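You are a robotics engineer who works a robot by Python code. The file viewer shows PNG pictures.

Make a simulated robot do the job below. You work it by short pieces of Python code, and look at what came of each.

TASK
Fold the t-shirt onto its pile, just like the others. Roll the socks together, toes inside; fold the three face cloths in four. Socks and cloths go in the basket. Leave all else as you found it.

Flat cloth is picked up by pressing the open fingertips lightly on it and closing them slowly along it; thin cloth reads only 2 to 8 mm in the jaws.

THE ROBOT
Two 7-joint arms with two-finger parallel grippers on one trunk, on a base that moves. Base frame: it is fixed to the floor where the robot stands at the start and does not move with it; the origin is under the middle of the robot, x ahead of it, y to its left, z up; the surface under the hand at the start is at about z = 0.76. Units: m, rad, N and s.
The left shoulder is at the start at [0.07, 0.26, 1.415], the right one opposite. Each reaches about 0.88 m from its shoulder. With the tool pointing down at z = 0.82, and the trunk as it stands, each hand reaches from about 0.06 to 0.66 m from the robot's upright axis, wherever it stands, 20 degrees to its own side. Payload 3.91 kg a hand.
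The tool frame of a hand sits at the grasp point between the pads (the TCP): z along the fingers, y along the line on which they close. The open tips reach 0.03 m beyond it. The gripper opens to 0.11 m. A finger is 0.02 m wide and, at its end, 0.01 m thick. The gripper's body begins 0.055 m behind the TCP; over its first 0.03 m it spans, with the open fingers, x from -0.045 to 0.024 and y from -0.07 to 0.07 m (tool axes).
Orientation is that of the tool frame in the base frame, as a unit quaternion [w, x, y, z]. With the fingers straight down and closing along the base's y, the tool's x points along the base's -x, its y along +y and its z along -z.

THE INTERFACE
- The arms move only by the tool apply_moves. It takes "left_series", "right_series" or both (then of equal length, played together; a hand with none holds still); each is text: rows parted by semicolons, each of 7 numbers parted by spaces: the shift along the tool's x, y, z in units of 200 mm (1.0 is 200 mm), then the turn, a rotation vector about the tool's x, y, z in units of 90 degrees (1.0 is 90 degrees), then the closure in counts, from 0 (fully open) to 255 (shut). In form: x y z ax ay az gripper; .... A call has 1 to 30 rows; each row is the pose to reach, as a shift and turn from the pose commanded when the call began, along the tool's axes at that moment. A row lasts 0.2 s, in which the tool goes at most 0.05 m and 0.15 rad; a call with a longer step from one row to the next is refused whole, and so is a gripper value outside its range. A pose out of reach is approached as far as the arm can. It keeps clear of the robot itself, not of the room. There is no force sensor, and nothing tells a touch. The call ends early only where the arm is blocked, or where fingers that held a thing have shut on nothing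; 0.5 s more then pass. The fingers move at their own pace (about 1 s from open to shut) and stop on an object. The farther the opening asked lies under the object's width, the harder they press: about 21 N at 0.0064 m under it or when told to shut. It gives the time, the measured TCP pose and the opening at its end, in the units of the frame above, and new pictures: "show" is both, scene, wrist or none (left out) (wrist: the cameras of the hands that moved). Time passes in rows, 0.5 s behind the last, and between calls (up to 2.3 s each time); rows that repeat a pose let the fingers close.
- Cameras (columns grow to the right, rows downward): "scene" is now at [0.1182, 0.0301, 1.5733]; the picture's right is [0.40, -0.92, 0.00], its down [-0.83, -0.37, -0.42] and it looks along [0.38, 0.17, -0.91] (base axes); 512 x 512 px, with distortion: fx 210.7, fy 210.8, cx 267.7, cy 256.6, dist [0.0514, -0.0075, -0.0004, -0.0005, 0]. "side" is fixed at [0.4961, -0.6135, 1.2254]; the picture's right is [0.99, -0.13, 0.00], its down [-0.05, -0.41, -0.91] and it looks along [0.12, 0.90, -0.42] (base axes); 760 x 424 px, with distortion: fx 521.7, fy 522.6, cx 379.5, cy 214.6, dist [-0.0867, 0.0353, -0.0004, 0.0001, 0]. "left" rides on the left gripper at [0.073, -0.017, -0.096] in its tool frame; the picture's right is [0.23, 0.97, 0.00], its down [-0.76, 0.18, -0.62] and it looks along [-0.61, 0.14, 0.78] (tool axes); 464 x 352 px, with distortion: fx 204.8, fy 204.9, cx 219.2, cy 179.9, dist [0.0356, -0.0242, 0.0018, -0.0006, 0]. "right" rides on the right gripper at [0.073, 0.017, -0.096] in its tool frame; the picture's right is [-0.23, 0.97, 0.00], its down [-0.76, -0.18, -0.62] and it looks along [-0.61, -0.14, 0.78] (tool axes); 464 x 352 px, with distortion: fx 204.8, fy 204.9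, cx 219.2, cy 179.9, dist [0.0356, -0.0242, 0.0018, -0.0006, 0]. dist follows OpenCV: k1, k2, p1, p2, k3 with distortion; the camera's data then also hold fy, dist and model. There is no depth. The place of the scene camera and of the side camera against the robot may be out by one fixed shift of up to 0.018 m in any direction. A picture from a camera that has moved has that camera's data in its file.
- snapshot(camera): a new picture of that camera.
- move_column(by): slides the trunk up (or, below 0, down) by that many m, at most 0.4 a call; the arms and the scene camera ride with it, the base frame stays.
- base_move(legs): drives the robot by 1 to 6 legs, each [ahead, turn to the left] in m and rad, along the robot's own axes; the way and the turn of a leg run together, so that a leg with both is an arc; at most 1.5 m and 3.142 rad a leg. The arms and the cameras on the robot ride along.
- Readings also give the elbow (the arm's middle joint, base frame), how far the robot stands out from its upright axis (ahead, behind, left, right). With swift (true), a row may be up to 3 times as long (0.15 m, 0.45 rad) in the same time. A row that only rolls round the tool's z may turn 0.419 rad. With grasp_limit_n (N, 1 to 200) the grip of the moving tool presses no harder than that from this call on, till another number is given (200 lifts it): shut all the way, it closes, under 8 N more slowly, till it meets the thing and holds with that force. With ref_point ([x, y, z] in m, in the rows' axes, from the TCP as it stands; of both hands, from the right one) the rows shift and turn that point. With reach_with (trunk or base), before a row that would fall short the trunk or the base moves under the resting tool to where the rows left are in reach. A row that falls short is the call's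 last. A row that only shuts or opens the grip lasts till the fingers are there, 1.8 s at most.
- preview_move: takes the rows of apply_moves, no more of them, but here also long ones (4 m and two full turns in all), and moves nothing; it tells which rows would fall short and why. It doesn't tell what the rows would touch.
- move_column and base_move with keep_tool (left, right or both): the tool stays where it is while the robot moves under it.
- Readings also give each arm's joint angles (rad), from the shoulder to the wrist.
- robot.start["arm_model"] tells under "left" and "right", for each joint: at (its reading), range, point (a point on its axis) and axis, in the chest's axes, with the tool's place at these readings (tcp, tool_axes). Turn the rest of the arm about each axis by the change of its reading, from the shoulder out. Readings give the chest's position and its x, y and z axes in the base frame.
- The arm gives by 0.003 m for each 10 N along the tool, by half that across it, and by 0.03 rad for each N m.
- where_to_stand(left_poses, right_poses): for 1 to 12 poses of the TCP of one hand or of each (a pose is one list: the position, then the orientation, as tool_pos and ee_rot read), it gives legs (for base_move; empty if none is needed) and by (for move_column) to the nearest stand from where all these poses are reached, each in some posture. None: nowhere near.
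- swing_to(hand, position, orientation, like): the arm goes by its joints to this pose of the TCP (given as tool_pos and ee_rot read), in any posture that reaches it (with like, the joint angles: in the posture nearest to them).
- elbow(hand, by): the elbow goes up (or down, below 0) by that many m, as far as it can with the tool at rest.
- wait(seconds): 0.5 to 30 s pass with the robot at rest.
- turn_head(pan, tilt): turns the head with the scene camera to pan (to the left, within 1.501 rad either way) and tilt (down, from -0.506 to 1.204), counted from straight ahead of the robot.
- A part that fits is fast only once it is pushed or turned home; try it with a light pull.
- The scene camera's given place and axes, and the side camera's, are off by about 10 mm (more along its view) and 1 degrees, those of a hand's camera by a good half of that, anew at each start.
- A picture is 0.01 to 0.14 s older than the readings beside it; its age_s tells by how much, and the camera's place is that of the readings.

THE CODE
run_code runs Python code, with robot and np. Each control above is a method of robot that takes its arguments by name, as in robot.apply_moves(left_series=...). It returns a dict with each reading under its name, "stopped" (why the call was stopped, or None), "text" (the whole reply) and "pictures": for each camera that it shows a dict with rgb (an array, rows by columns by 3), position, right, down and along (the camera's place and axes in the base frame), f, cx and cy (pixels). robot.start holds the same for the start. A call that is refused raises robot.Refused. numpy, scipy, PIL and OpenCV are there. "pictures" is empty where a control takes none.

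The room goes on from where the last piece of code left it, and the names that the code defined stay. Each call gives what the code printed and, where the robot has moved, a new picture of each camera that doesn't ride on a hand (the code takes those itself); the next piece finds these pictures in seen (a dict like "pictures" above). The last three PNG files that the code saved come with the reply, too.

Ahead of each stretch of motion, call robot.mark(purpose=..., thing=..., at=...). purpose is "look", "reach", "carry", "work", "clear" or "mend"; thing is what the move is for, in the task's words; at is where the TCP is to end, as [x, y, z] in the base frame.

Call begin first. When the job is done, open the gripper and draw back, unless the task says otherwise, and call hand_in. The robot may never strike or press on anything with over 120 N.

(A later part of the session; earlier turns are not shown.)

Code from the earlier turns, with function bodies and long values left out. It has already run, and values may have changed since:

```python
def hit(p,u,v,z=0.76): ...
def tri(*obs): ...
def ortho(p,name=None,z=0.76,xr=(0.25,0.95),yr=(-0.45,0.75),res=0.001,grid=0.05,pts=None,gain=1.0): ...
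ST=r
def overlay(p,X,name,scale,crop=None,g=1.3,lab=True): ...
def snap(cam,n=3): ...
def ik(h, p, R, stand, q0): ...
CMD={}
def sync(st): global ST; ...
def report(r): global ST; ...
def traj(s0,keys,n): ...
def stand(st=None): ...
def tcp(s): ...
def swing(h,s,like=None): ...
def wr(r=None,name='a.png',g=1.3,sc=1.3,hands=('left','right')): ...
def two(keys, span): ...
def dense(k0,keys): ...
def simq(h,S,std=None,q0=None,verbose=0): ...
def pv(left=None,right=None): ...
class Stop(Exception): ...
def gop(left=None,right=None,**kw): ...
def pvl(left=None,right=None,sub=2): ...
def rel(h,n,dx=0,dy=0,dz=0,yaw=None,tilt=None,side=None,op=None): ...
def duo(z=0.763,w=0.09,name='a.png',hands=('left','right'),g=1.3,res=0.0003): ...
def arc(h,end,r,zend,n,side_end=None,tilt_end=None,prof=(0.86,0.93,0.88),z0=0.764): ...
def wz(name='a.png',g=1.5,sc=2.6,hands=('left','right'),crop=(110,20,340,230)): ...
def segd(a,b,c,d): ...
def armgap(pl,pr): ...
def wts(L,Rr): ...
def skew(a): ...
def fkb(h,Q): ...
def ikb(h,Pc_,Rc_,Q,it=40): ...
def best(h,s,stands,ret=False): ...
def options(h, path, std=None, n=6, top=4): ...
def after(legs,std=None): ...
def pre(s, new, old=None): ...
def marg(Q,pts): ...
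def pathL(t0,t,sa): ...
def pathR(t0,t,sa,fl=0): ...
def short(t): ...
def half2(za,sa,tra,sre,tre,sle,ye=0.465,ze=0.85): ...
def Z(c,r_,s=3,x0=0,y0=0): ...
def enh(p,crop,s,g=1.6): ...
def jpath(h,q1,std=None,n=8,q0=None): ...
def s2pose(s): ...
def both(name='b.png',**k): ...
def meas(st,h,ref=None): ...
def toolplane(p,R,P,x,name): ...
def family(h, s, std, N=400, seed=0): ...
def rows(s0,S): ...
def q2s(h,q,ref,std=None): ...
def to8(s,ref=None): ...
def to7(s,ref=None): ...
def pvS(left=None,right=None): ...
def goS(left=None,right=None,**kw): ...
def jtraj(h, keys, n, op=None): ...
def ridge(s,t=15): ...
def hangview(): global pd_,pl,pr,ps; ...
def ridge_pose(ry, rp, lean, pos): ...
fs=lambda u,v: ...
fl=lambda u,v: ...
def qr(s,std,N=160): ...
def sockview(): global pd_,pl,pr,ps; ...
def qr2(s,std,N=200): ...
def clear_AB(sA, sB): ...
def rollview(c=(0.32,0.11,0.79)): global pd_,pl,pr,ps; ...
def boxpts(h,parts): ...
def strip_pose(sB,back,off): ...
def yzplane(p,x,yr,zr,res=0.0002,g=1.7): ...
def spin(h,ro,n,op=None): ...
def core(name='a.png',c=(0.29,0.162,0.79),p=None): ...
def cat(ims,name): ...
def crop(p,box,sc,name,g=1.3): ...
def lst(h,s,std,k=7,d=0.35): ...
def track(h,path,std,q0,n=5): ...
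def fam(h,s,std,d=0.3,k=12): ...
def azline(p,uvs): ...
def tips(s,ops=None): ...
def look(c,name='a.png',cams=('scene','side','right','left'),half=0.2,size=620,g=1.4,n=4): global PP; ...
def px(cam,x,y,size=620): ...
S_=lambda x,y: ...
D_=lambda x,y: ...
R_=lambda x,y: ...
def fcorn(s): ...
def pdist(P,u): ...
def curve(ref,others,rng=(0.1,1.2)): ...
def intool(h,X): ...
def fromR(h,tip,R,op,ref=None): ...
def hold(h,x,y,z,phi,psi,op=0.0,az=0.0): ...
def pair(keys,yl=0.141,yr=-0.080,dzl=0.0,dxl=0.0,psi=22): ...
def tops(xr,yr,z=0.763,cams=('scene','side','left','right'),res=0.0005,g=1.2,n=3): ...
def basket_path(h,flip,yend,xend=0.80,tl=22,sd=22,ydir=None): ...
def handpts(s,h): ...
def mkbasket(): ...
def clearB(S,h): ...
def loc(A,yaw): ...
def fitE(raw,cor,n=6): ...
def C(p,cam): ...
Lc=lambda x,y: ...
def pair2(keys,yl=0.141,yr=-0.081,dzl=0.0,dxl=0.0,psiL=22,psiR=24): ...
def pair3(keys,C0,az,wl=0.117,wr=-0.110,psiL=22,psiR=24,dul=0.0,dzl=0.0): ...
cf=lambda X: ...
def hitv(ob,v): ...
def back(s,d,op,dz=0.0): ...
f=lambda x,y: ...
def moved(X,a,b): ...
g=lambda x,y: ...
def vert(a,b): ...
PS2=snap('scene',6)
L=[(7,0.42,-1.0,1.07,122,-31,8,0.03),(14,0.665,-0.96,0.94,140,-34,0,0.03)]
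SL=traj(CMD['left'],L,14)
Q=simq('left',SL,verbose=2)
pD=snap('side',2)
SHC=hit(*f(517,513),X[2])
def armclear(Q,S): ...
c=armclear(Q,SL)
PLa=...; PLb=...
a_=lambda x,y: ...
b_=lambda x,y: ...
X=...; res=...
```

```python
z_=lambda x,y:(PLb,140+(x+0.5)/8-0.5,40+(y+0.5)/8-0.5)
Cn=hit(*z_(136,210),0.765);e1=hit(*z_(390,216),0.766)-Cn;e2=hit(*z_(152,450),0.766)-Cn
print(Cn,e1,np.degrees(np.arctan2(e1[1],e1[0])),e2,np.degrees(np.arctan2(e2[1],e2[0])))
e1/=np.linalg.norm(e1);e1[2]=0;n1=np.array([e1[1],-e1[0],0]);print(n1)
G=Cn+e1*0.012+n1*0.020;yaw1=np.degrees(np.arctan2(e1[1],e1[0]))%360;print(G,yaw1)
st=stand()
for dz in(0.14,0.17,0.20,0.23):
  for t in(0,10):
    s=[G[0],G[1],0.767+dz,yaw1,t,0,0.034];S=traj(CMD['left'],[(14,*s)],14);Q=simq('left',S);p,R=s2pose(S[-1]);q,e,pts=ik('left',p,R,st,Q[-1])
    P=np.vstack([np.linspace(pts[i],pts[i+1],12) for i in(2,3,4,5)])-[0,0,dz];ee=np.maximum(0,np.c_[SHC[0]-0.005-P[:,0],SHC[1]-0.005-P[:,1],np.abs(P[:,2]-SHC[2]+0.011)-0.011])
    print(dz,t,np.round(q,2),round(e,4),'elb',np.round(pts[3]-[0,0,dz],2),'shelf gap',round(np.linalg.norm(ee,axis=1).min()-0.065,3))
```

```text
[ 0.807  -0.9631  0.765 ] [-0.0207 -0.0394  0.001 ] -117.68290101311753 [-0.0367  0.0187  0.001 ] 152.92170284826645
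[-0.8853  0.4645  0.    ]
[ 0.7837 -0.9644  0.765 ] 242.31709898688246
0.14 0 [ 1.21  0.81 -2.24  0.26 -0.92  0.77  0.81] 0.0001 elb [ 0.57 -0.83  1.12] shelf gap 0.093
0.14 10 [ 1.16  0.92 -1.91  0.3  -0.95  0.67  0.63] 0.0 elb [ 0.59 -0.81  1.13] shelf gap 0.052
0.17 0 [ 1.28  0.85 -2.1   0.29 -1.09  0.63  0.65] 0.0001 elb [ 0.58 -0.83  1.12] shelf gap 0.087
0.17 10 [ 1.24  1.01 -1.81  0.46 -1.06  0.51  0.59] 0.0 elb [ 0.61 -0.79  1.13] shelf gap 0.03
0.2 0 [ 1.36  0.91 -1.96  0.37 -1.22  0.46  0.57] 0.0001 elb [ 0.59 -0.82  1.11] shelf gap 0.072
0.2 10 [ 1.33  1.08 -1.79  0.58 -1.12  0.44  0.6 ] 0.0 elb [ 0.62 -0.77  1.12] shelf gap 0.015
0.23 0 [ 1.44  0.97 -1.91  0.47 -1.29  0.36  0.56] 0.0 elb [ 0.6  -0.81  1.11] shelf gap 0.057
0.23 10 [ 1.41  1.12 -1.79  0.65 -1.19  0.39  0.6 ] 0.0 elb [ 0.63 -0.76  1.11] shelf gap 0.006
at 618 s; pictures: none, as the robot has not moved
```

```python
sG=np.array([G[0],G[1],0.767+0.205,yaw1,3,0,0.034])
L=[(8,0.735,-0.965,0.962,196,-12,3,0.034),(16,*sG)]
print(pv(L,None));S=traj(CMD['left'],L,16);Q=simq('left',S,verbose=4);print(armclear(Q,S).min())
robot.mark(purpose='reach',thing='blue face cloth',at=tcp([G[0],G[1],0.767,yaw1,3,0,0.034]))
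r=gop(L,None);PLc=snap('left',5);overlay(PLc,None,'a.png',3,(0,0,464,240),1.2)
q=np.array(ST['left_joint angles']);p,R=s2pose(CMD['left']);pts=ik('left',p,R,stand(),q)[2]
P=np.vstack([np.linspace(pts[i],pts[i+1],12) for i in(2,3,4,5)])
for dz in(0.1,0.15,0.205):
    Pd=P-[0,0,dz];ee=np.maximum(0,np.c_[SHC[0]-0.005-Pd[:,0],SHC[1]-0.005-Pd[:,1],np.abs(Pd[:,2]-SHC[2]+0.011)-0.011]);print(dz,np.linalg.norm(ee,axis=1).min()-0.065)
```

```text
step too long left [0.012 0.153]
l 4 [ 1.49  1.2  -2.06  1.57 -0.98 -0.45  0.  ] 0.0 elb [ 0.64 -0.73  1.35] wr [ 0.61 -0.93  1.15]
l 8 [ 1.48  1.13 -1.97  1.19 -1.12 -0.08  0.28] 0.0 elb [ 0.63 -0.76  1.35] wr [ 0.69 -0.97  1.18]
l 12 [ 1.43  1.06 -1.91  0.78 -1.18  0.22  0.48] 0.0 elb [ 0.62 -0.78  1.34] wr [ 0.75 -0.97  1.19]
l 16 [ 1.38  0.99 -1.9   0.49 -1.19  0.42  0.6 ] 0.0 elb [ 0.61 -0.8   1.33] wr [ 0.79 -0.95  1.19]
0.086
Traceback (most recent call last):
  File "code329", line 5, in <module>
    r=gop(L,None);PLc=snap('left',5);overlay(PLc,None,'a.png',3,(0,0,464,240),1.2)
  File "code24", line 13, in gop
    if t!='every row is in reach': raise Stop(t)
                                   ^^^^^^^^^^^^^
Stop: step too long left [0.012 0.153]
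at 618 s; pictures: none, as the robot has not moved
```

```python
L=[(9,0.735,-0.965,0.962,196,-12,3,0.034),(17,*sG)]
r=gop(L,None);PLc=snap('left',5);overlay(PLc,None,'a.png',3,(0,0,464,240),1.2)
q=np.array(ST['left_joint angles']);p,R=s2pose(CMD['left']);pts=ik('left',p,R,stand(),q)[2]
P=np.vstack([np.linspace(pts[i],pts[i+1],12) for i in(2,3,4,5)])
for dz in(0.1,0.15,0.205):
    Pd=P-[0,0,dz];ee=np.maximum(0,np.c_[SHC[0]-0.005-Pd[:,0],SHC[1]-0.005-Pd[:,1],np.abs(Pd[:,2]-SHC[2]+0.011)-0.011]);print(dz,np.linalg.norm(ee,axis=1).min()-0.065)
```

```text
t 621.8 stopped: None base [0.0227, -0.5555, -1.482] chest z 1.3791
  left tip [  0.7843  -0.9645   0.9713 242.5759   2.8314   0.0233   0.0337] err mm [ 0.6 -0.1 -0.7] q [ 1.38  1.   -1.9   0.51 -1.19  0.41  0.61] elb [0.609, -0.801, 1.326]
  right tip [ -0.0673  -0.9354   0.9699 -24.2082  57.9304   0.       0.0347 -11.6146] err mm [ 0.2 -0.1 -0. ] q [ 0.55  1.02 -1.49  2.24 -0.   -0.39  0.55] elb [-0.525, -0.796, 1.188]
0.1 0.08137853495286401
0.15 0.05579633735441725
0.205 0.04577052140962164
at 622 s; pictures: scene, side, a.png
```

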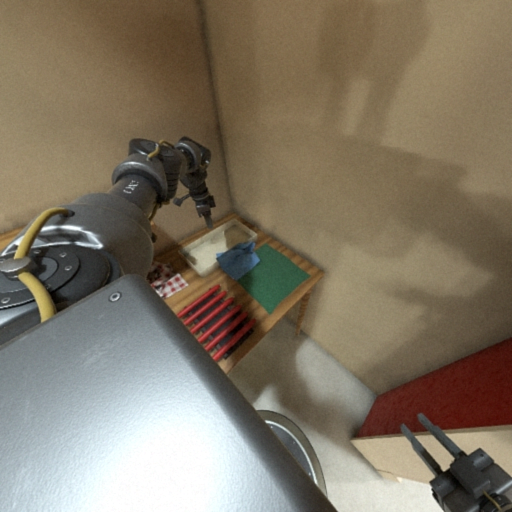

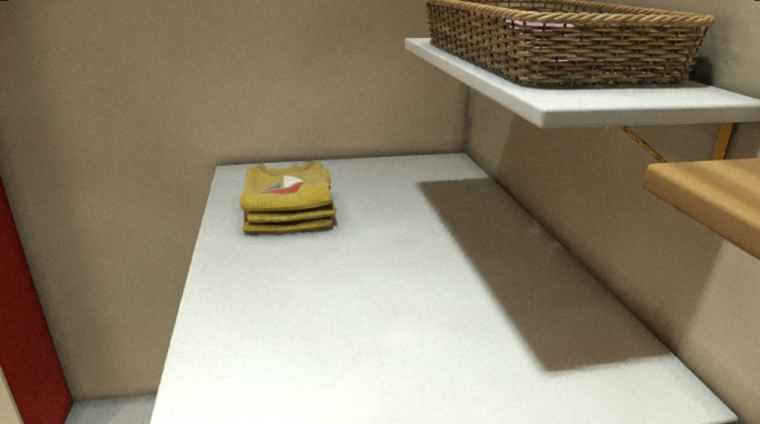

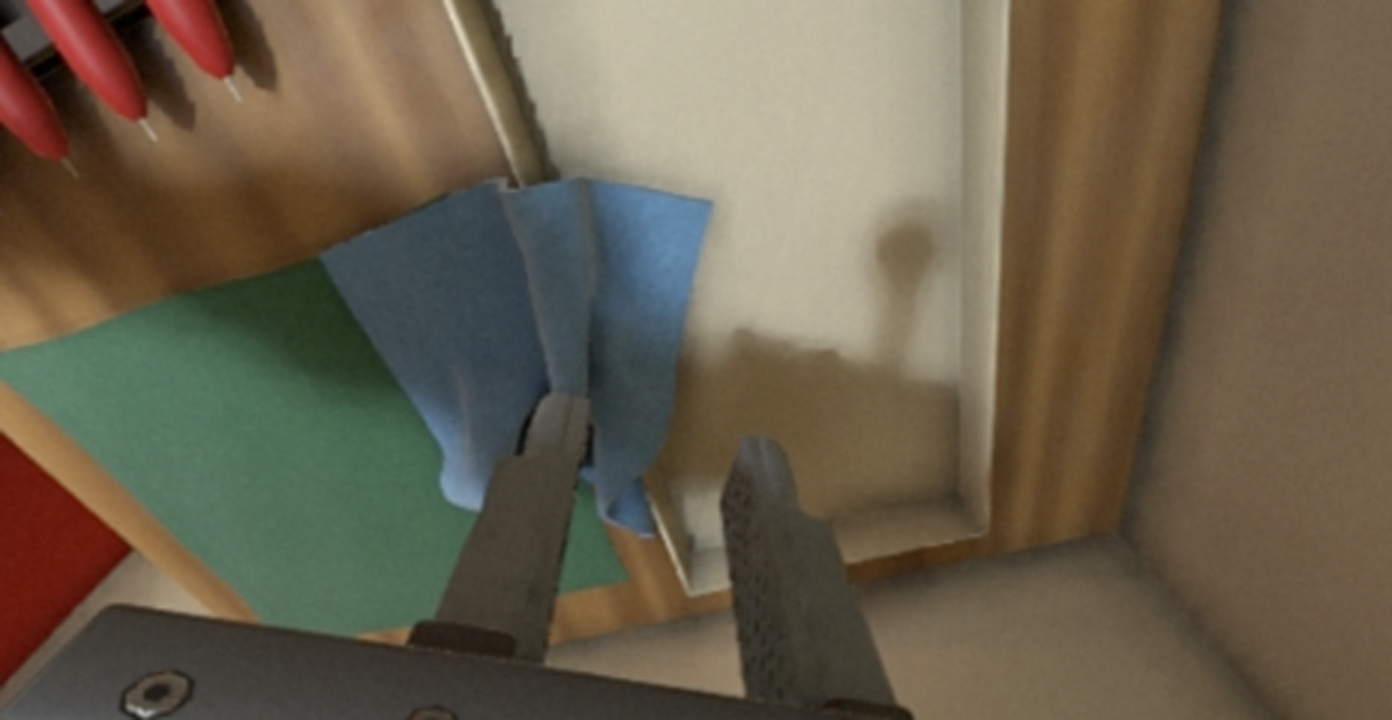

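```python
c_=lambda x,y:(PLc,x/3-0.5,y/3-0.5)
print('corner',tri(c_(712,202),b_(472,199),a_(236,82)))
r=robot.move_column(by=-0.17);sync(r);report(r)
PLd=snap('left',6);overlay(PLd,None,'a.png',4.5,(90,10,370,220),1.2);
```

```text
corner (array([ 0.8068, -0.9642,  0.7646]), [array([-0.2, -0.6]), array([ 0.5, -0.1]), array([-0.2, -0.2])])
t 624.5 stopped: None base [0.0227, -0.5555, -1.482] chest z 1.2101
  left tip [  0.784   -0.9637   0.8026 242.515    2.7311   0.0842   0.0337] err mm [0. 0. 0.] q [ 1.37  1.   -1.87  0.51 -1.2   0.39  0.59] elb [0.609, -0.8, 1.157]
  right tip [ -0.0672  -0.9351   0.8007 -24.1791  58.081    0.       0.0347 -11.5711] err mm [0. 0. 0.] q [ 0.55  1.02 -1.49  2.24 -0.   -0.39  0.55] elb [-0.525, -0.796, 1.019]
at 624 s; pictures: scene, side, a.png
```

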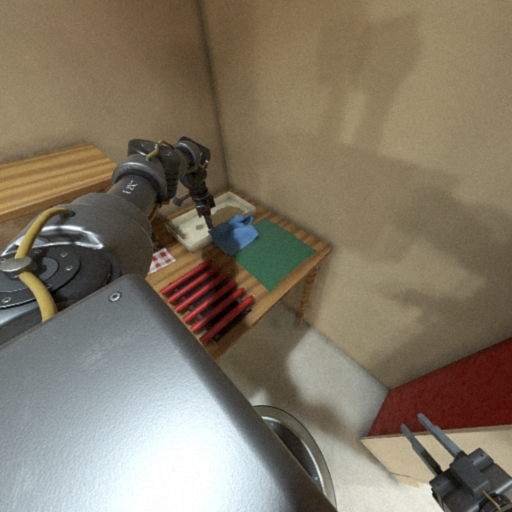

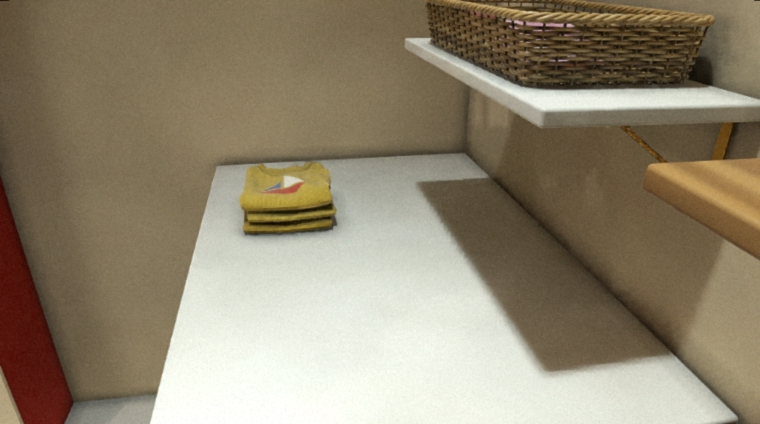

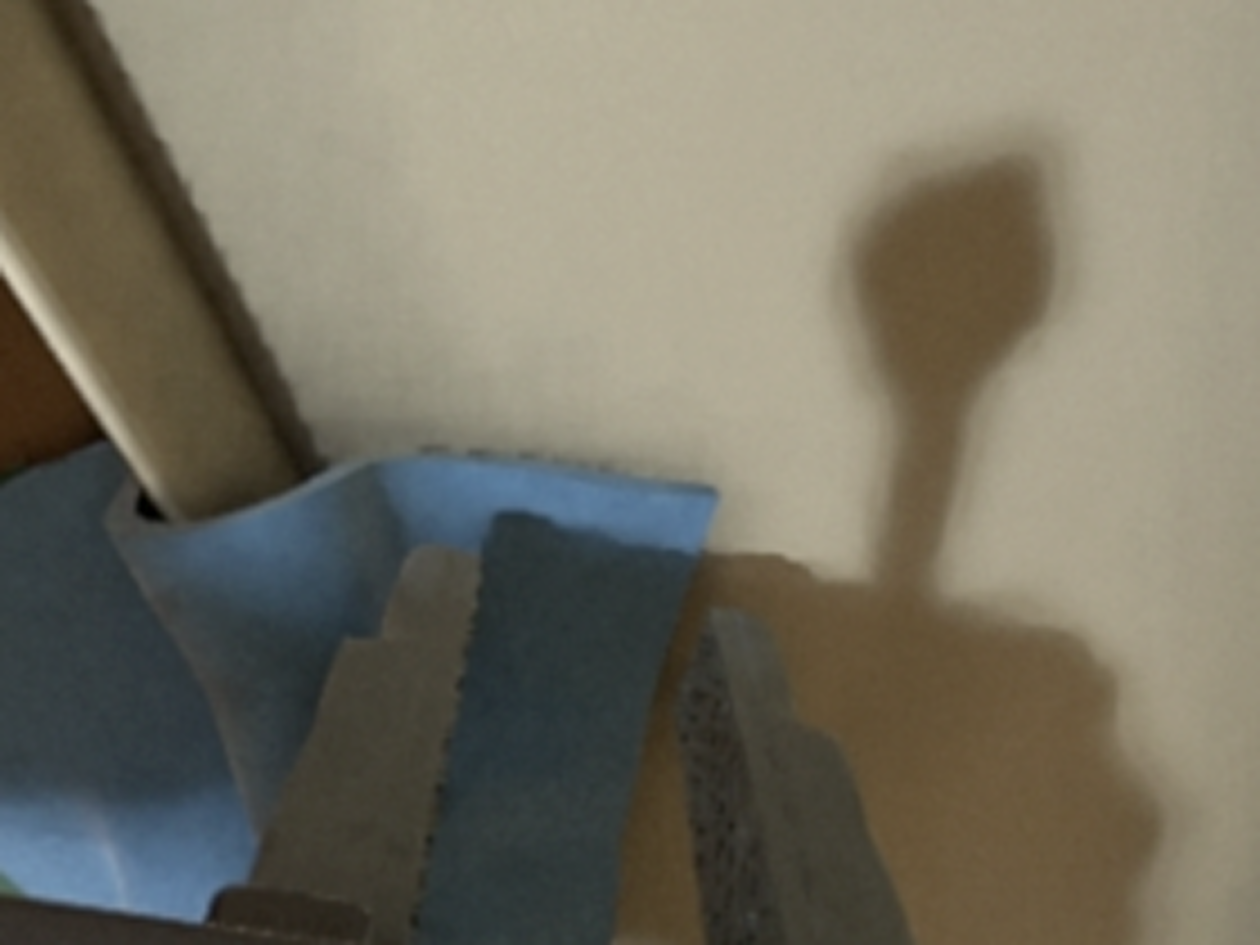

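```python
d_=lambda x,y:(PLd,90+(x+0.5)/4.5-0.5,10+(y+0.5)/4.5-0.5)
Cn,res=tri(d_(718,492),c_(712,202),b_(472,199),a_(236,82));print(Cn,res,intool('left',Cn))
Ee=curve([d_(600,474),d_(520,463),d_(430,453),d_(370,462),d_(300,488)],[[z_(136,210),z_(145,350),z_(153,490)]]);print([intool('left',x) for x in Ee])
Ef=curve([d_(700,555),d_(670,650),d_(640,760),d_(620,850),d_(612,935)],[[z_(136,210),z_(280,215),z_(400,213),z_(500,192),z_(580,175),z_(680,132)]]);print([intool('left',x) for x in Ef])
s=np.array([G[0],G[1],0.766,yaw1,3,0,0.034]);overlay(PLd,tips(s),'a.png',4.5,(90,10,370,220),1.2);
```

```text
[ 0.8072 -0.9643  0.7644] [array([-0.9, -0.4]), array([ 0. , -0.6]), array([ 0.5, -0.3]), array([-0.2, -0.4])] [0.0119 0.0208 0.0377]
   [ 0.7886 -0.9543  0.7692] res mm 0.1
   [ 0.7763 -0.9481  0.7717] res mm 0.1
   [ 0.7631 -0.9418  0.7746] res mm 0.1
   [ 0.7565 -0.9372  0.7849] res mm 4.2
   [ 0.7506 -0.9332  0.7994] res mm 8.4
[array([ 0.012 , -0.0003,  0.0329]), array([ 0.0117, -0.0141,  0.0304]), array([ 0.0111, -0.0287,  0.0275]), array([ 0.0117, -0.0366,  0.0171]), array([ 0.0118, -0.0437,  0.0026])]
   [ 0.8024 -0.9826  0.7533] res mm 0.0
   [ 0.7922 -1.0031  0.754 ] res mm 0.0
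   [ 0.7811 -1.0216  0.7668] res mm 0.0
   [ 0.7728 -1.0367  0.7784] res mm 0.1
   [ 0.768  -1.0486  0.7922] res mm 1.7
[array([-0.0059,  0.025 ,  0.0497]), array([-0.0288,  0.0255,  0.0501]), array([-0.0509,  0.0241,  0.0383]), array([-0.0687,  0.0238,  0.0276]), array([-0.0821,  0.025 ,  0.0144])]
at 624 s; pictures: a.png
```

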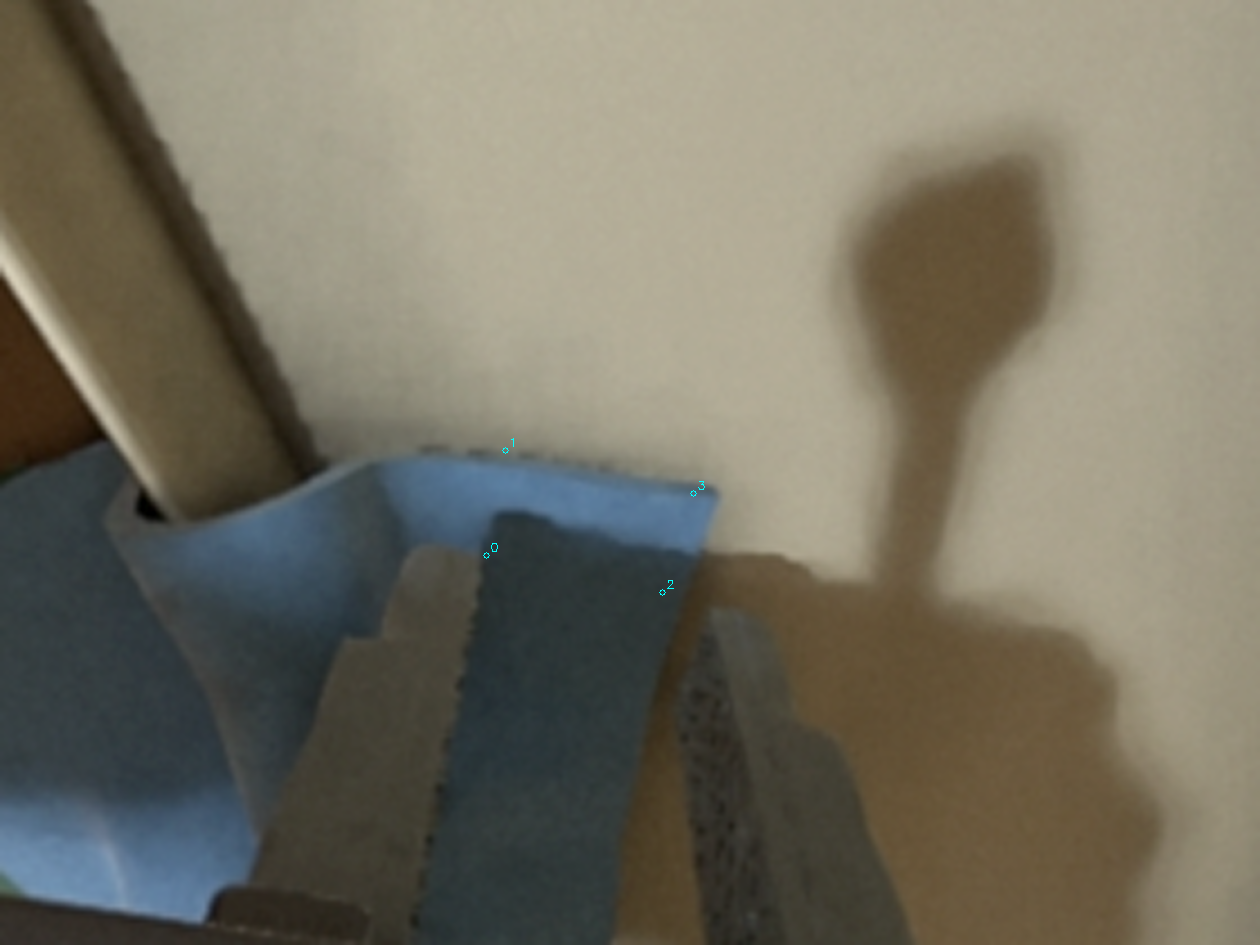

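```python
G=np.array([0.7838,-0.9652]);o7=(242.3,3,0,0.034)
L=[(4,G[0],G[1],0.772,*o7),(7,G[0],G[1],0.7632,*o7)]
print(pv(L,None));S=traj(CMD['left'],L,7);Q=simq('left',S,verbose=7);print(armclear(Q,S).min())
r=gop(L,None);overlay(snap('left',3),None,'a.png',4.5,(90,10,370,220),1.2);
```

```text
every row is in reach
l 7 [ 1.27  0.9  -2.01  0.34 -1.07  0.59  0.64] 0.0 elb [ 0.59 -0.82  1.12] wr [ 0.79 -0.96  0.98]
0.053
t 626.2 stopped: None base [0.0227, -0.5555, -1.482] chest z 1.2103
  left tip [  0.783   -0.9657   0.7671 242.0062   3.3405  -0.0023   0.0337] err mm [-0.8 -0.5  3.9] q [ 1.28  0.91 -2.    0.35 -1.08  0.58  0.62] elb [0.589, -0.821, 1.124]
  right tip [ -0.0681  -0.9347   0.8002 -24.1791  58.081    0.       0.0347 -11.5711] err mm [-0.9  0.4 -0.5] q [ 0.55  1.01 -1.49  2.24 -0.   -0.39  0.55] elb [-0.525, -0.796, 1.019]
at 626 s; pictures: scene, side, a.png
```

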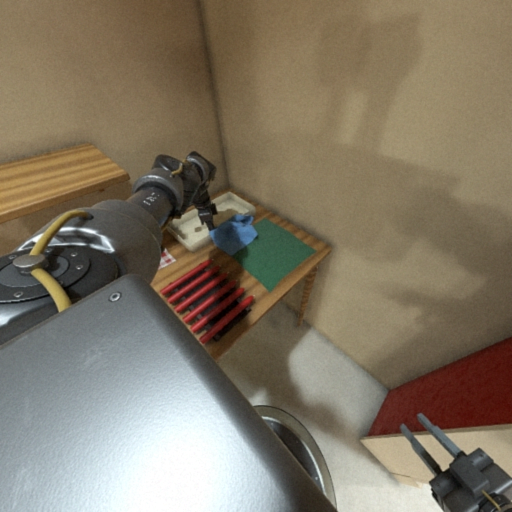

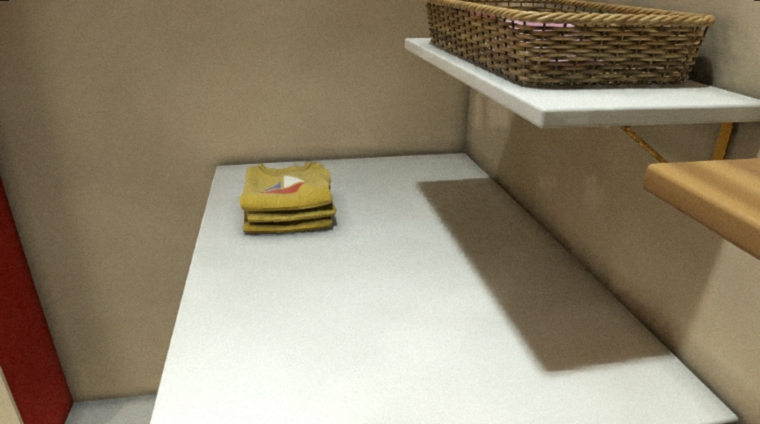

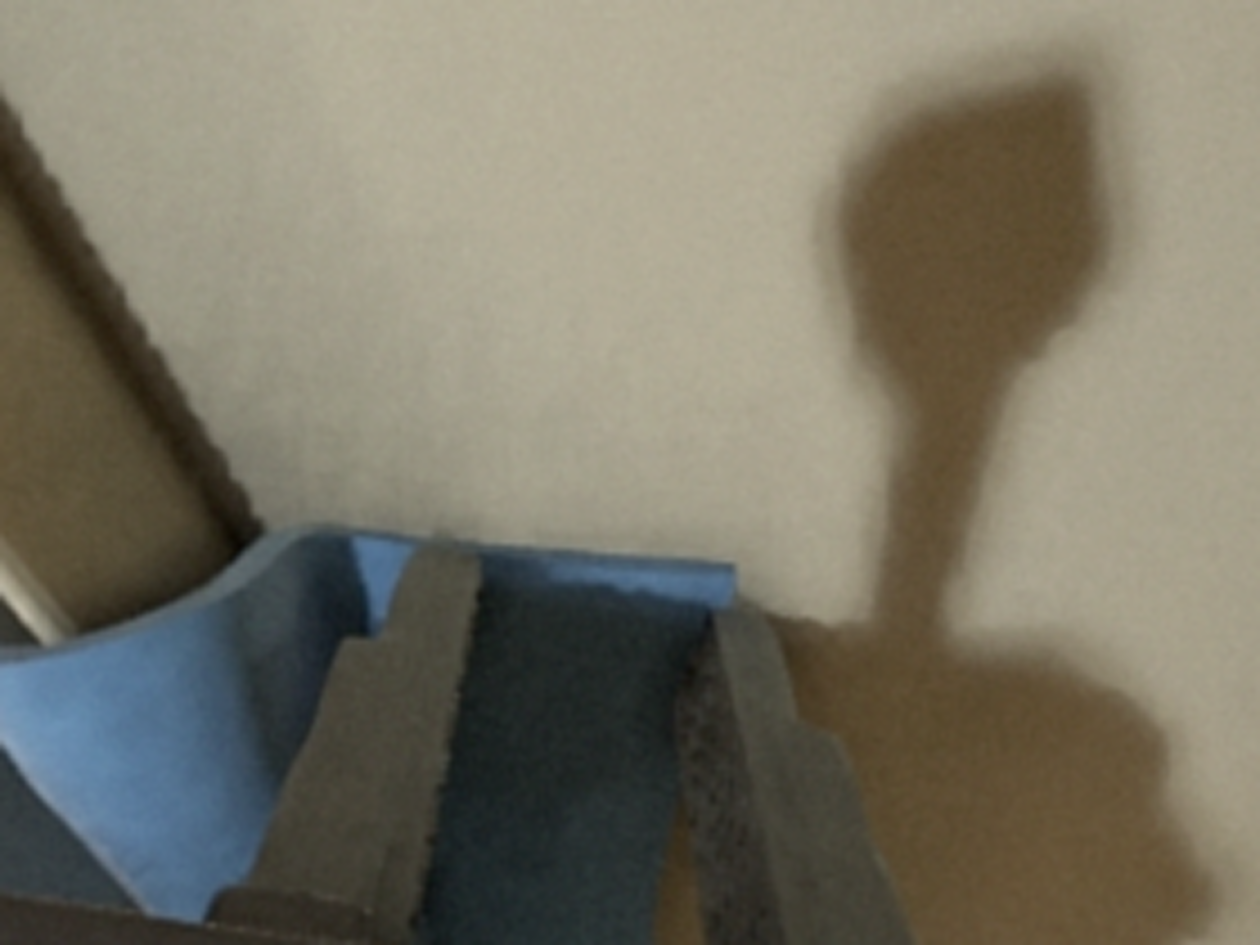

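```python
robot.mark(purpose='work',thing='blue face cloth',at=tcp(CMD['left']))
s=CMD['left'].copy();s[2]=0.7648;S=np.array([s]*8);S[:,6]=[0.030,0.024,0.018,0.012,0.006,0,0,0]
r=goS(S,None);overlay(snap('left',3),None,'a.png',4.5,(90,10,370,220),1.3);
```

```text
t 628.9 stopped: None base [0.0227, -0.5555, -1.482] chest z 1.2101
  left tip [  0.7831  -0.9659   0.7672 242.1647   3.1844  -0.0459   0.0044] err mm [-0.7 -0.7  2.4] q [ 1.28  0.91 -2.01  0.35 -1.08  0.59  0.63] elb [0.588, -0.822, 1.124]
  right tip [ -0.0679  -0.9348   0.8001 -24.1791  58.081    0.       0.0347 -11.5711] err mm [-0.7  0.3 -0.6] q [ 0.55  1.02 -1.49  2.24 -0.   -0.39  0.55] elb [-0.525, -0.796, 1.019]
at 629 s; pictures: scene, side, a.png
```

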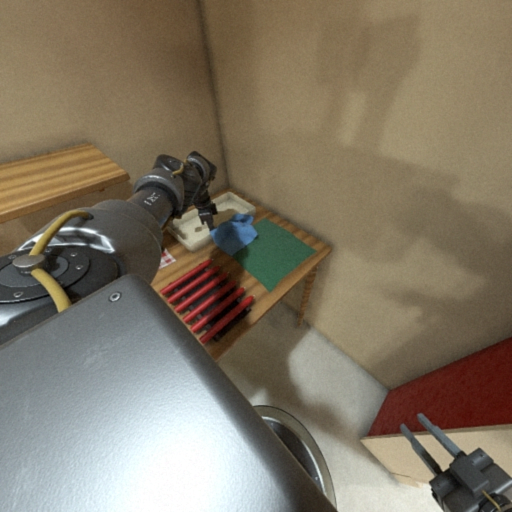

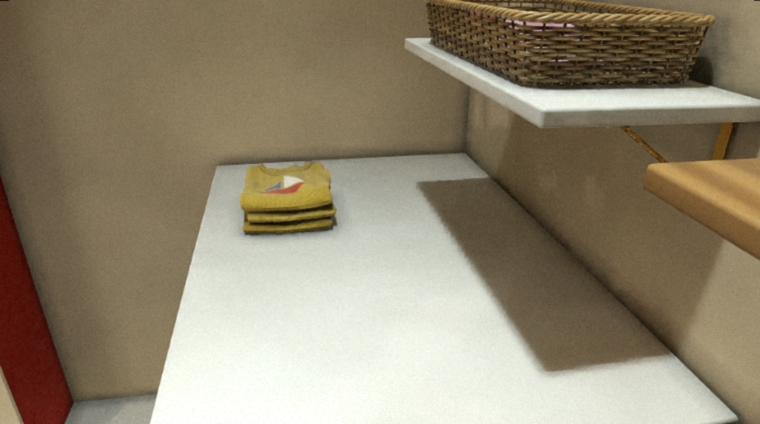

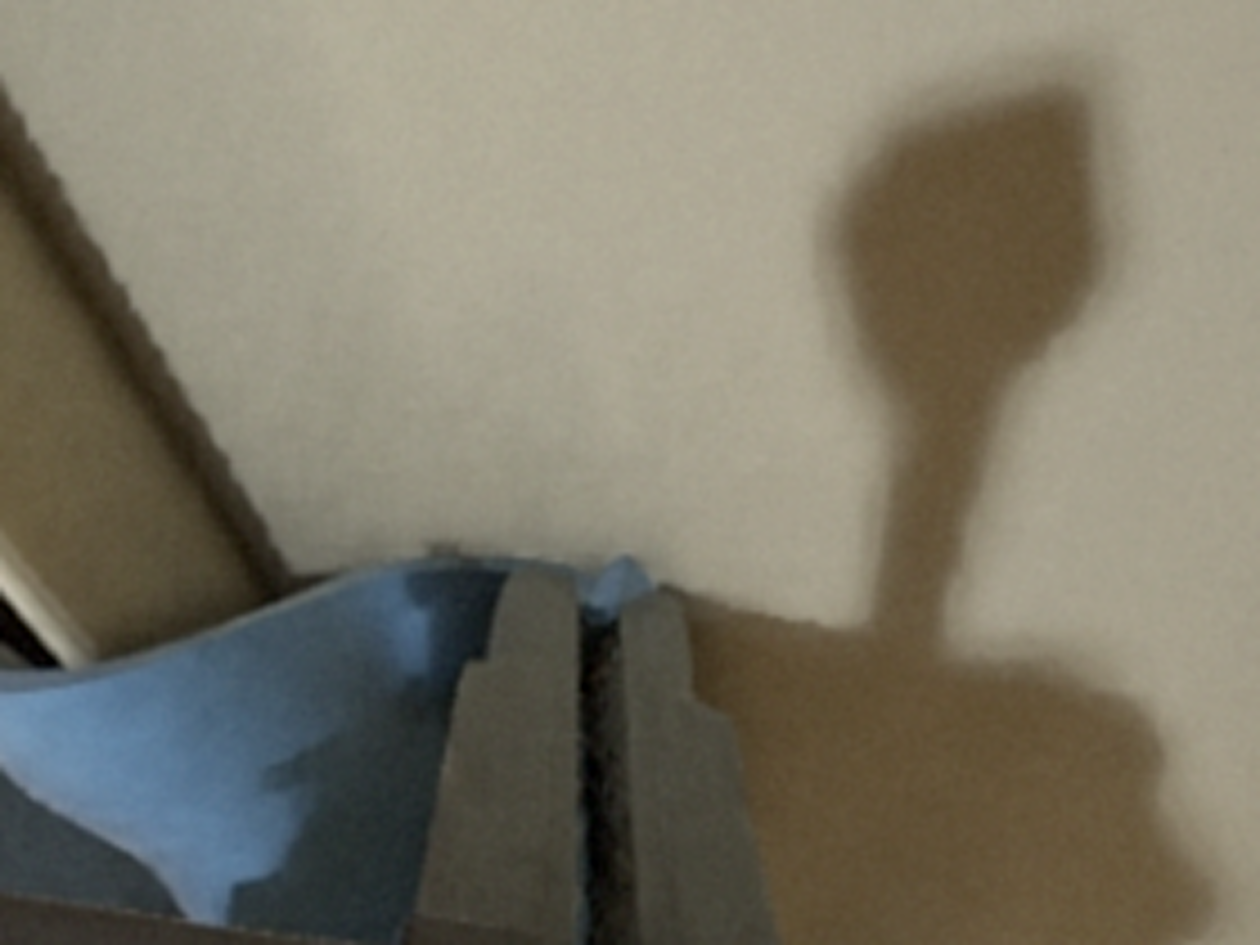

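```python
robot.mark(purpose='carry',thing='blue face cloth',at=[0.55,0.1,1.16])
r=robot.move_column(by=0.17);sync(r);report(r);CMD['left'][6]=0;print(CMD['left'])
look([0.72,-1.0,0.85],half=0.2,size=760,n=2,cams=('scene','left'))
```

```text
t 631.7 stopped: None base [0.0227, -0.5555, -1.482] chest z 1.3796
  left tip [  0.7835  -0.9659   0.9336 242.1699   3.0661  -0.2424   0.0043] err mm [0. 0. 0.] q [ 1.28  0.91 -2.01  0.37 -1.07  0.58  0.64] elb [0.589, -0.82, 1.2941]
  right tip [ -0.0676  -0.9351   0.9695 -24.0956  57.8997   0.       0.0347 -11.502 ] err mm [0. 0. 0.] q [ 0.55  1.02 -1.49  2.24 -0.   -0.39  0.55] elb [-0.525, -0.795, 1.189]
[  0.7835  -0.9659   0.9336 242.1699   3.0661  -0.2424   0.    ]
scene box (185, 204, 271, 290) scale 8.837
left box (2, -28, 348, 318) scale 2.197
at 632 s; pictures: scene, side, a.png
```

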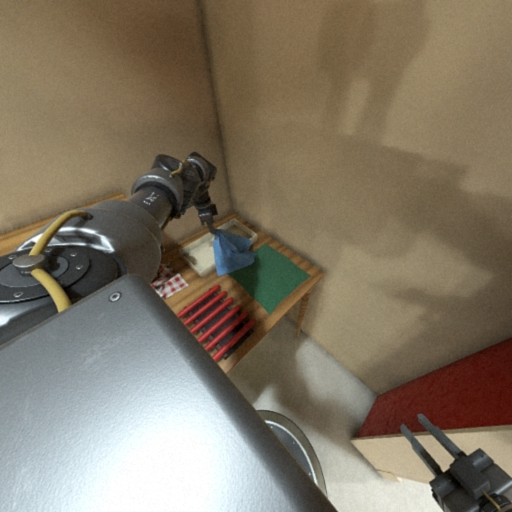

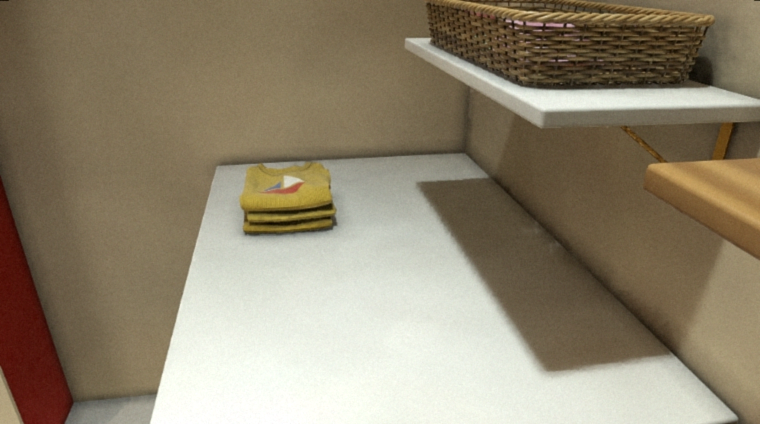

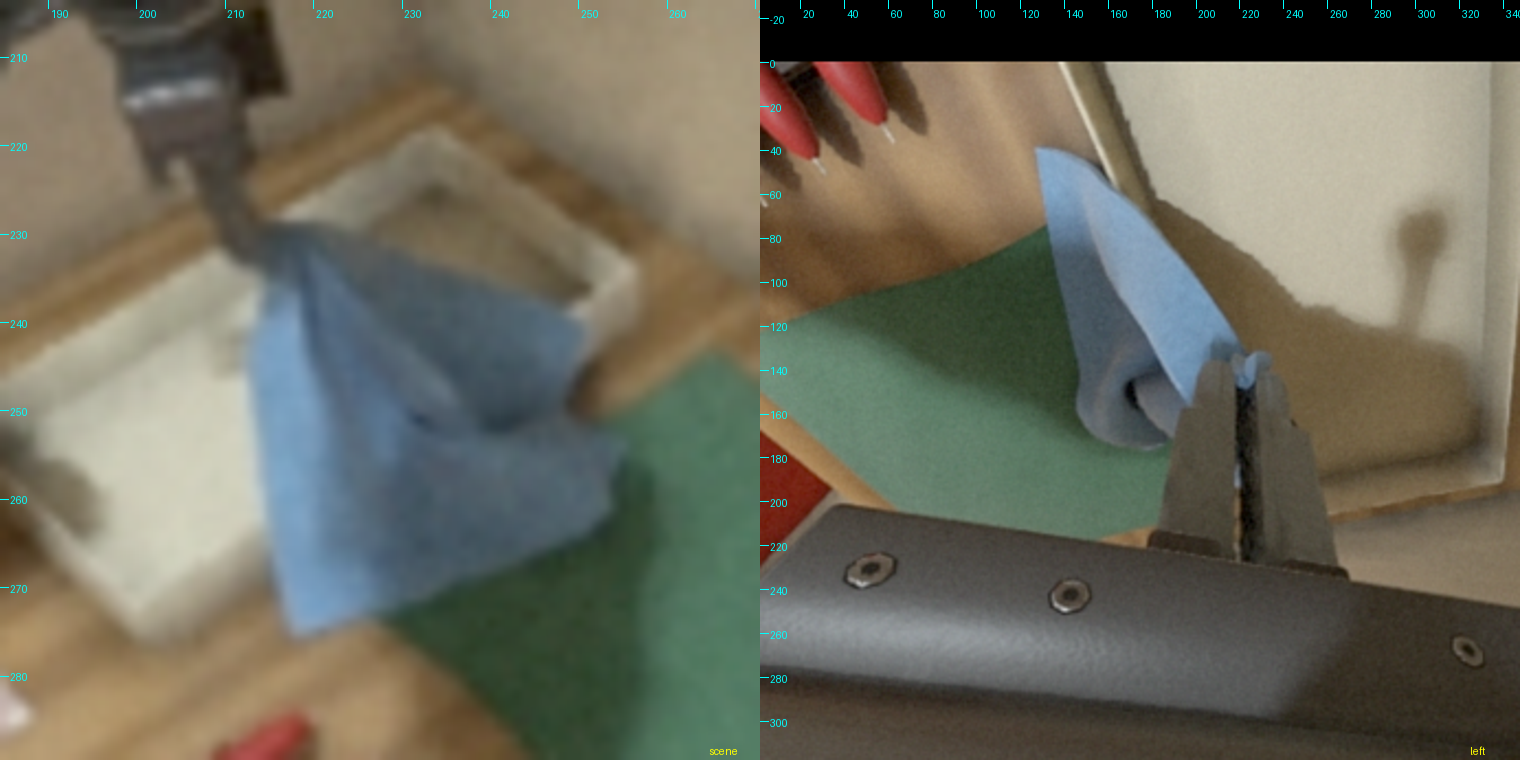

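```python
L=[(4,0.735,-1.0,1.02,238,0,0,0),(9,0.685,-1.02,1.15,222,0,0,0),(20,0.40,-1.06,1.17,135,-6,0,0),(30,0.15,-1.065,1.155,66,-24,0,0)]
print(pv(L,None));S=traj(CMD['left'],L,30);Q=simq('left',S,verbose=3);print(armclear(Q,S).min(),min(handpts(s,'left')[:,1].min() for s in S),clear_AB(CMD['right'],S[-1]))
```

```text
step too long left [0.034 0.159]
l 3 [ 1.44  0.99 -1.79  0.65 -1.3   0.22  0.65] 0.0 elb [ 0.61 -0.81  1.34] wr [ 0.75 -0.99  1.21]
l 6 [ 1.71  1.03 -1.91  0.9  -1.44  0.19  0.71] 0.0 elb [ 0.62 -0.8   1.4 ] wr [ 0.72 -1.01  1.3 ]
l 9 [ 2.01  0.98 -2.21  1.07 -1.45  0.34  0.68] 0.0 elb [ 0.61 -0.79  1.46] wr [ 0.68 -1.02  1.37]
l 12 [ 2.05  0.96 -2.19  1.29 -1.44  0.31  0.59] 0.0 elb [ 0.6  -0.8   1.47] wr [ 0.62 -1.03  1.38]
l 15 [ 2.07  0.89 -2.15  1.53 -1.42  0.28  0.46] 0.0 elb [ 0.59 -0.81  1.49] wr [ 0.54 -1.05  1.39]
l 18 [ 2.07  0.77 -2.11  1.74 -1.36  0.24  0.31] 0.0 elb [ 0.56 -0.84  1.5 ] wr [ 0.44 -1.05  1.39]
l 21 [ 2.06  0.65 -2.06  1.89 -1.3   0.19  0.17] 0.0 elb [ 0.52 -0.87  1.52] wr [ 0.36 -1.04  1.39]
l 24 [ 2.04  0.5  -2.01  2.03 -1.22  0.05  0.03] 0.0 elb [ 0.47 -0.9   1.52] wr [ 0.27 -1.01  1.38]
l 27 [ 2.    0.38 -1.96  2.1  -1.12 -0.11 -0.18] 0.0 elb [ 0.43 -0.93  1.52] wr [ 0.21 -0.99  1.37]
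l 30 [ 1.96  0.34 -1.93  2.11 -1.05 -0.19 -0.34] 0.0 elb [ 0.42 -0.94  1.51] wr [ 0.19 -0.98  1.36]
0.096 -1.133184715688054 0.2836092286344689
at 632 s; pictures: none, as the robot has not moved
```

```python
L=[(4,0.74,-1.0,1.02,234,0,7,0),(9,0.69,-1.02,1.15,207,-2,15,0),(20,0.40,-1.06,1.17,132,-10,8,0),(30,0.15,-1.065,1.155,68,-24,0,0)]
t=pv(L,None);print(t);S=traj(CMD['left'],L,30);Q=simq('left',S,verbose=5);print(Q[:,4].min(),armclear(Q,S).min())
if t=='every row is in reach':
    r=gop(L,None)
    look([0.15,-1.05,0.98],half=0.22,size=760,n=1,cams=('scene','right'))
```

```text
every row is in reach
l 5 [ 1.5   1.16 -1.62  1.12 -1.35 -0.09  0.74] 0.0 elb [ 0.64 -0.75  1.37] wr [ 0.7  -0.98  1.27]
l 10 [ 1.88  1.23 -1.79  1.48 -1.45 -0.07  0.51] 0.0 elb [ 0.65 -0.72  1.42] wr [ 0.65 -0.97  1.37]
l 15 [ 1.92  1.1  -1.81  1.75 -1.45  0.01  0.32] 0.0 elb [ 0.63 -0.77  1.44] wr [ 0.54 -1.    1.38]
l 20 [ 1.9   0.85 -1.78  1.96 -1.42  0.02  0.17] 0.0 elb [ 0.57 -0.84  1.46] wr [ 0.4  -1.01  1.38]
l 25 [ 1.87  0.54 -1.75  2.09 -1.35 -0.1  -0.06] 0.0 elb [ 0.49 -0.92  1.47] wr [ 0.26 -1.    1.37]
l 30 [ 1.82  0.36 -1.73  2.1  -1.27 -0.23 -0.32] 0.0 elb [ 0.42 -0.95  1.47] wr [ 0.18 -0.98  1.36]
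-1.44608 0.094
t 638.2 stopped: None base [0.0227, -0.5555, -1.482] chest z 1.3791
  left tip [  0.1495  -1.0637   1.1559  67.9182 -24.3024   0.0833   0.0041] err mm [-0.5  1.3  0.9] q [ 1.95  0.34 -1.91  2.12 -1.09 -0.21 -0.29] elb [0.415, -0.94, 1.507]
  right tip [ -0.0674  -0.9352   0.9698 -24.2154  57.9856   0.       0.0347 -11.6074] err mm [ 0.2 -0.2  0.3] q [ 0.55  1.02 -1.49  2.24 -0.   -0.39  0.55] elb [-0.525, -0.796, 1.188]
scene box (276, 238, 422, 384) scale 5.205
right box (100, 42, 332, 274) scale 3.276
at 640 s; pictures: scene, side, a.png
```

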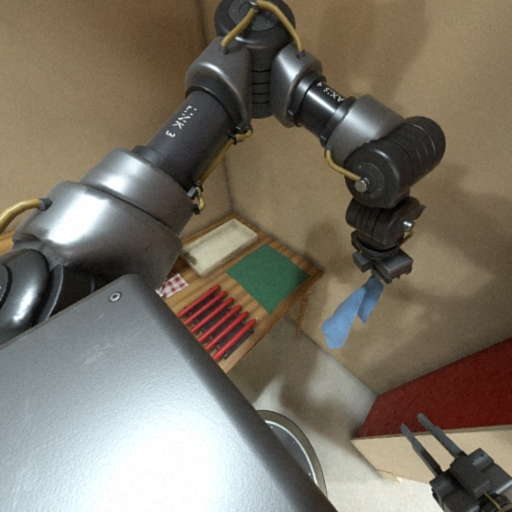

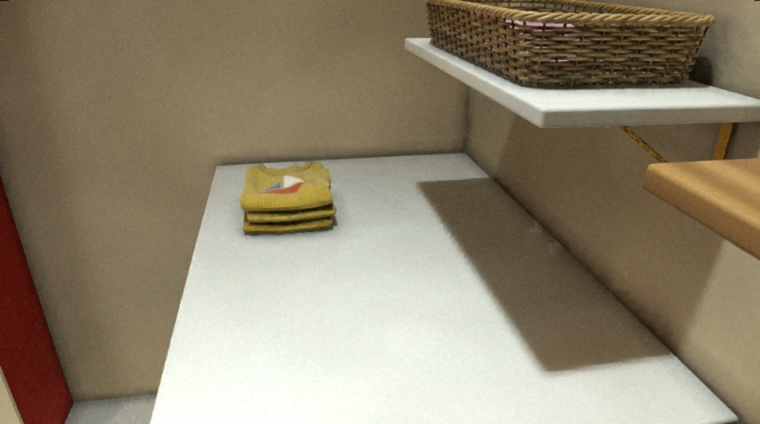

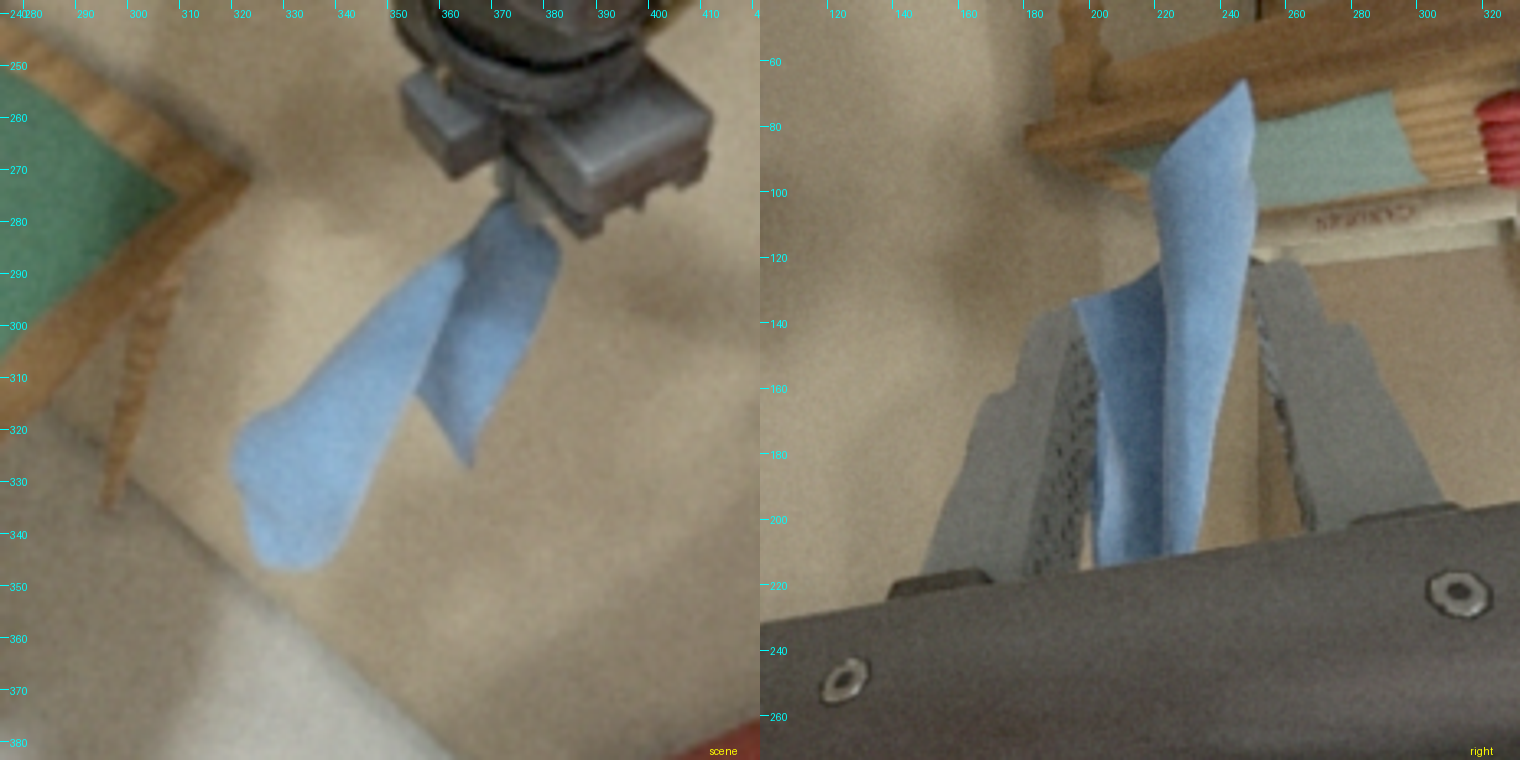

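```python
pn=snap('scene',4);cat([ortho(p,None,z=0.762,xr=(0.34,1.0),yr=(-1.28,-0.64),res=0.001,grid=0.05,gain=1.1) for p in(PS2,pn)],'a.png')
from scipy.optimize import fsolve
b0=(0.0227,-0.5555,-1.482,1.38)
def fl(x): 
    e=after([[x[0],0.0],[0.0,0.80],[x[1],0.061+1.482-0.80]],b0);return [e[0]-0.04,e[1]+0.019]
x=fsolve(fl,[-0.55,0.06]);LEGS=[[float(x[0]),0.0],[0.0,0.80],[float(x[1]),0.743]];print(LEGS,after(LEGS,b0))
```

```text
[[-0.5601989872612853, 0.0], [0.0, 0.8], [0.07198640139461288, 0.743]] (np.float64(0.039999999999999994), np.float64(-0.019000000000000024), 0.061000000000000054, 1.38)
at 642 s; pictures: a.png
```

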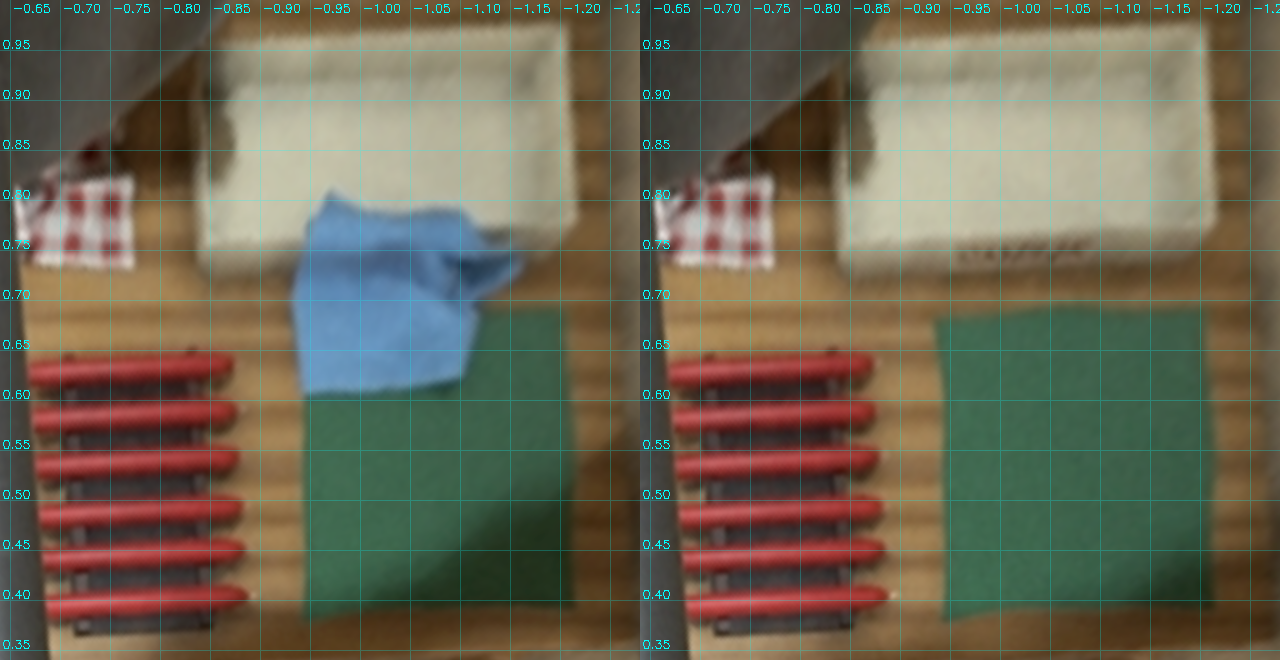

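```python
robot.mark(purpose='carry',thing='blue face cloth',at=[0.54,0.09,1.18])
r=robot.base_move(legs=LEGS);sync(r);report(r);print(r['stopped']);CMD['left'][6]=0
robot.mark(purpose='look',thing='blue face cloth',at=tcp(CMD['left']))
r=robot.turn_head(pan=0.0,tilt=0.85);sync(r);CMD['left'][6]=0;print(CMD)
look([0.54,0.09,0.99],half=0.2,size=760,n=1)
```

```text
t 650.4 stopped: None base [0.043, -0.023, 0.06] chest z 1.3791
  left tip [  0.5506   0.0918   1.1559 156.7515 -24.3092   0.0716   0.0041] err mm [0. 0. 0.] q [ 1.95  0.34 -1.91  2.12 -1.09 -0.21 -0.28] elb [0.434, 0.36, 1.506]
  right tip [  0.4169  -0.122    0.9695  64.4435  58.0223   0.       0.0347 -11.5249] err mm [0. 0. 0.] q [ 0.55  1.02 -1.48  2.24 -0.   -0.39  0.55] elb [0.266, -0.575, 1.188]
None
{'left': array([  0.5507,   0.0921,   1.1557, 156.7515, -24.3092,   0.0716,   0.    ]), 'right': array([  0.417 ,  -0.1217,   0.9695,  64.4435,  58.0223,   0.    ,   0.034 , -11.5249])}
scene box (176, 228, 302, 354) scale 6.032
side box (202, 9, 484, 291) scale 2.695
right box (109, 58, 319, 268) scale 3.619
left box (76, 8, 346, 278) scale 2.815
at 655 s; pictures: scene, side, a.png, b.png
```

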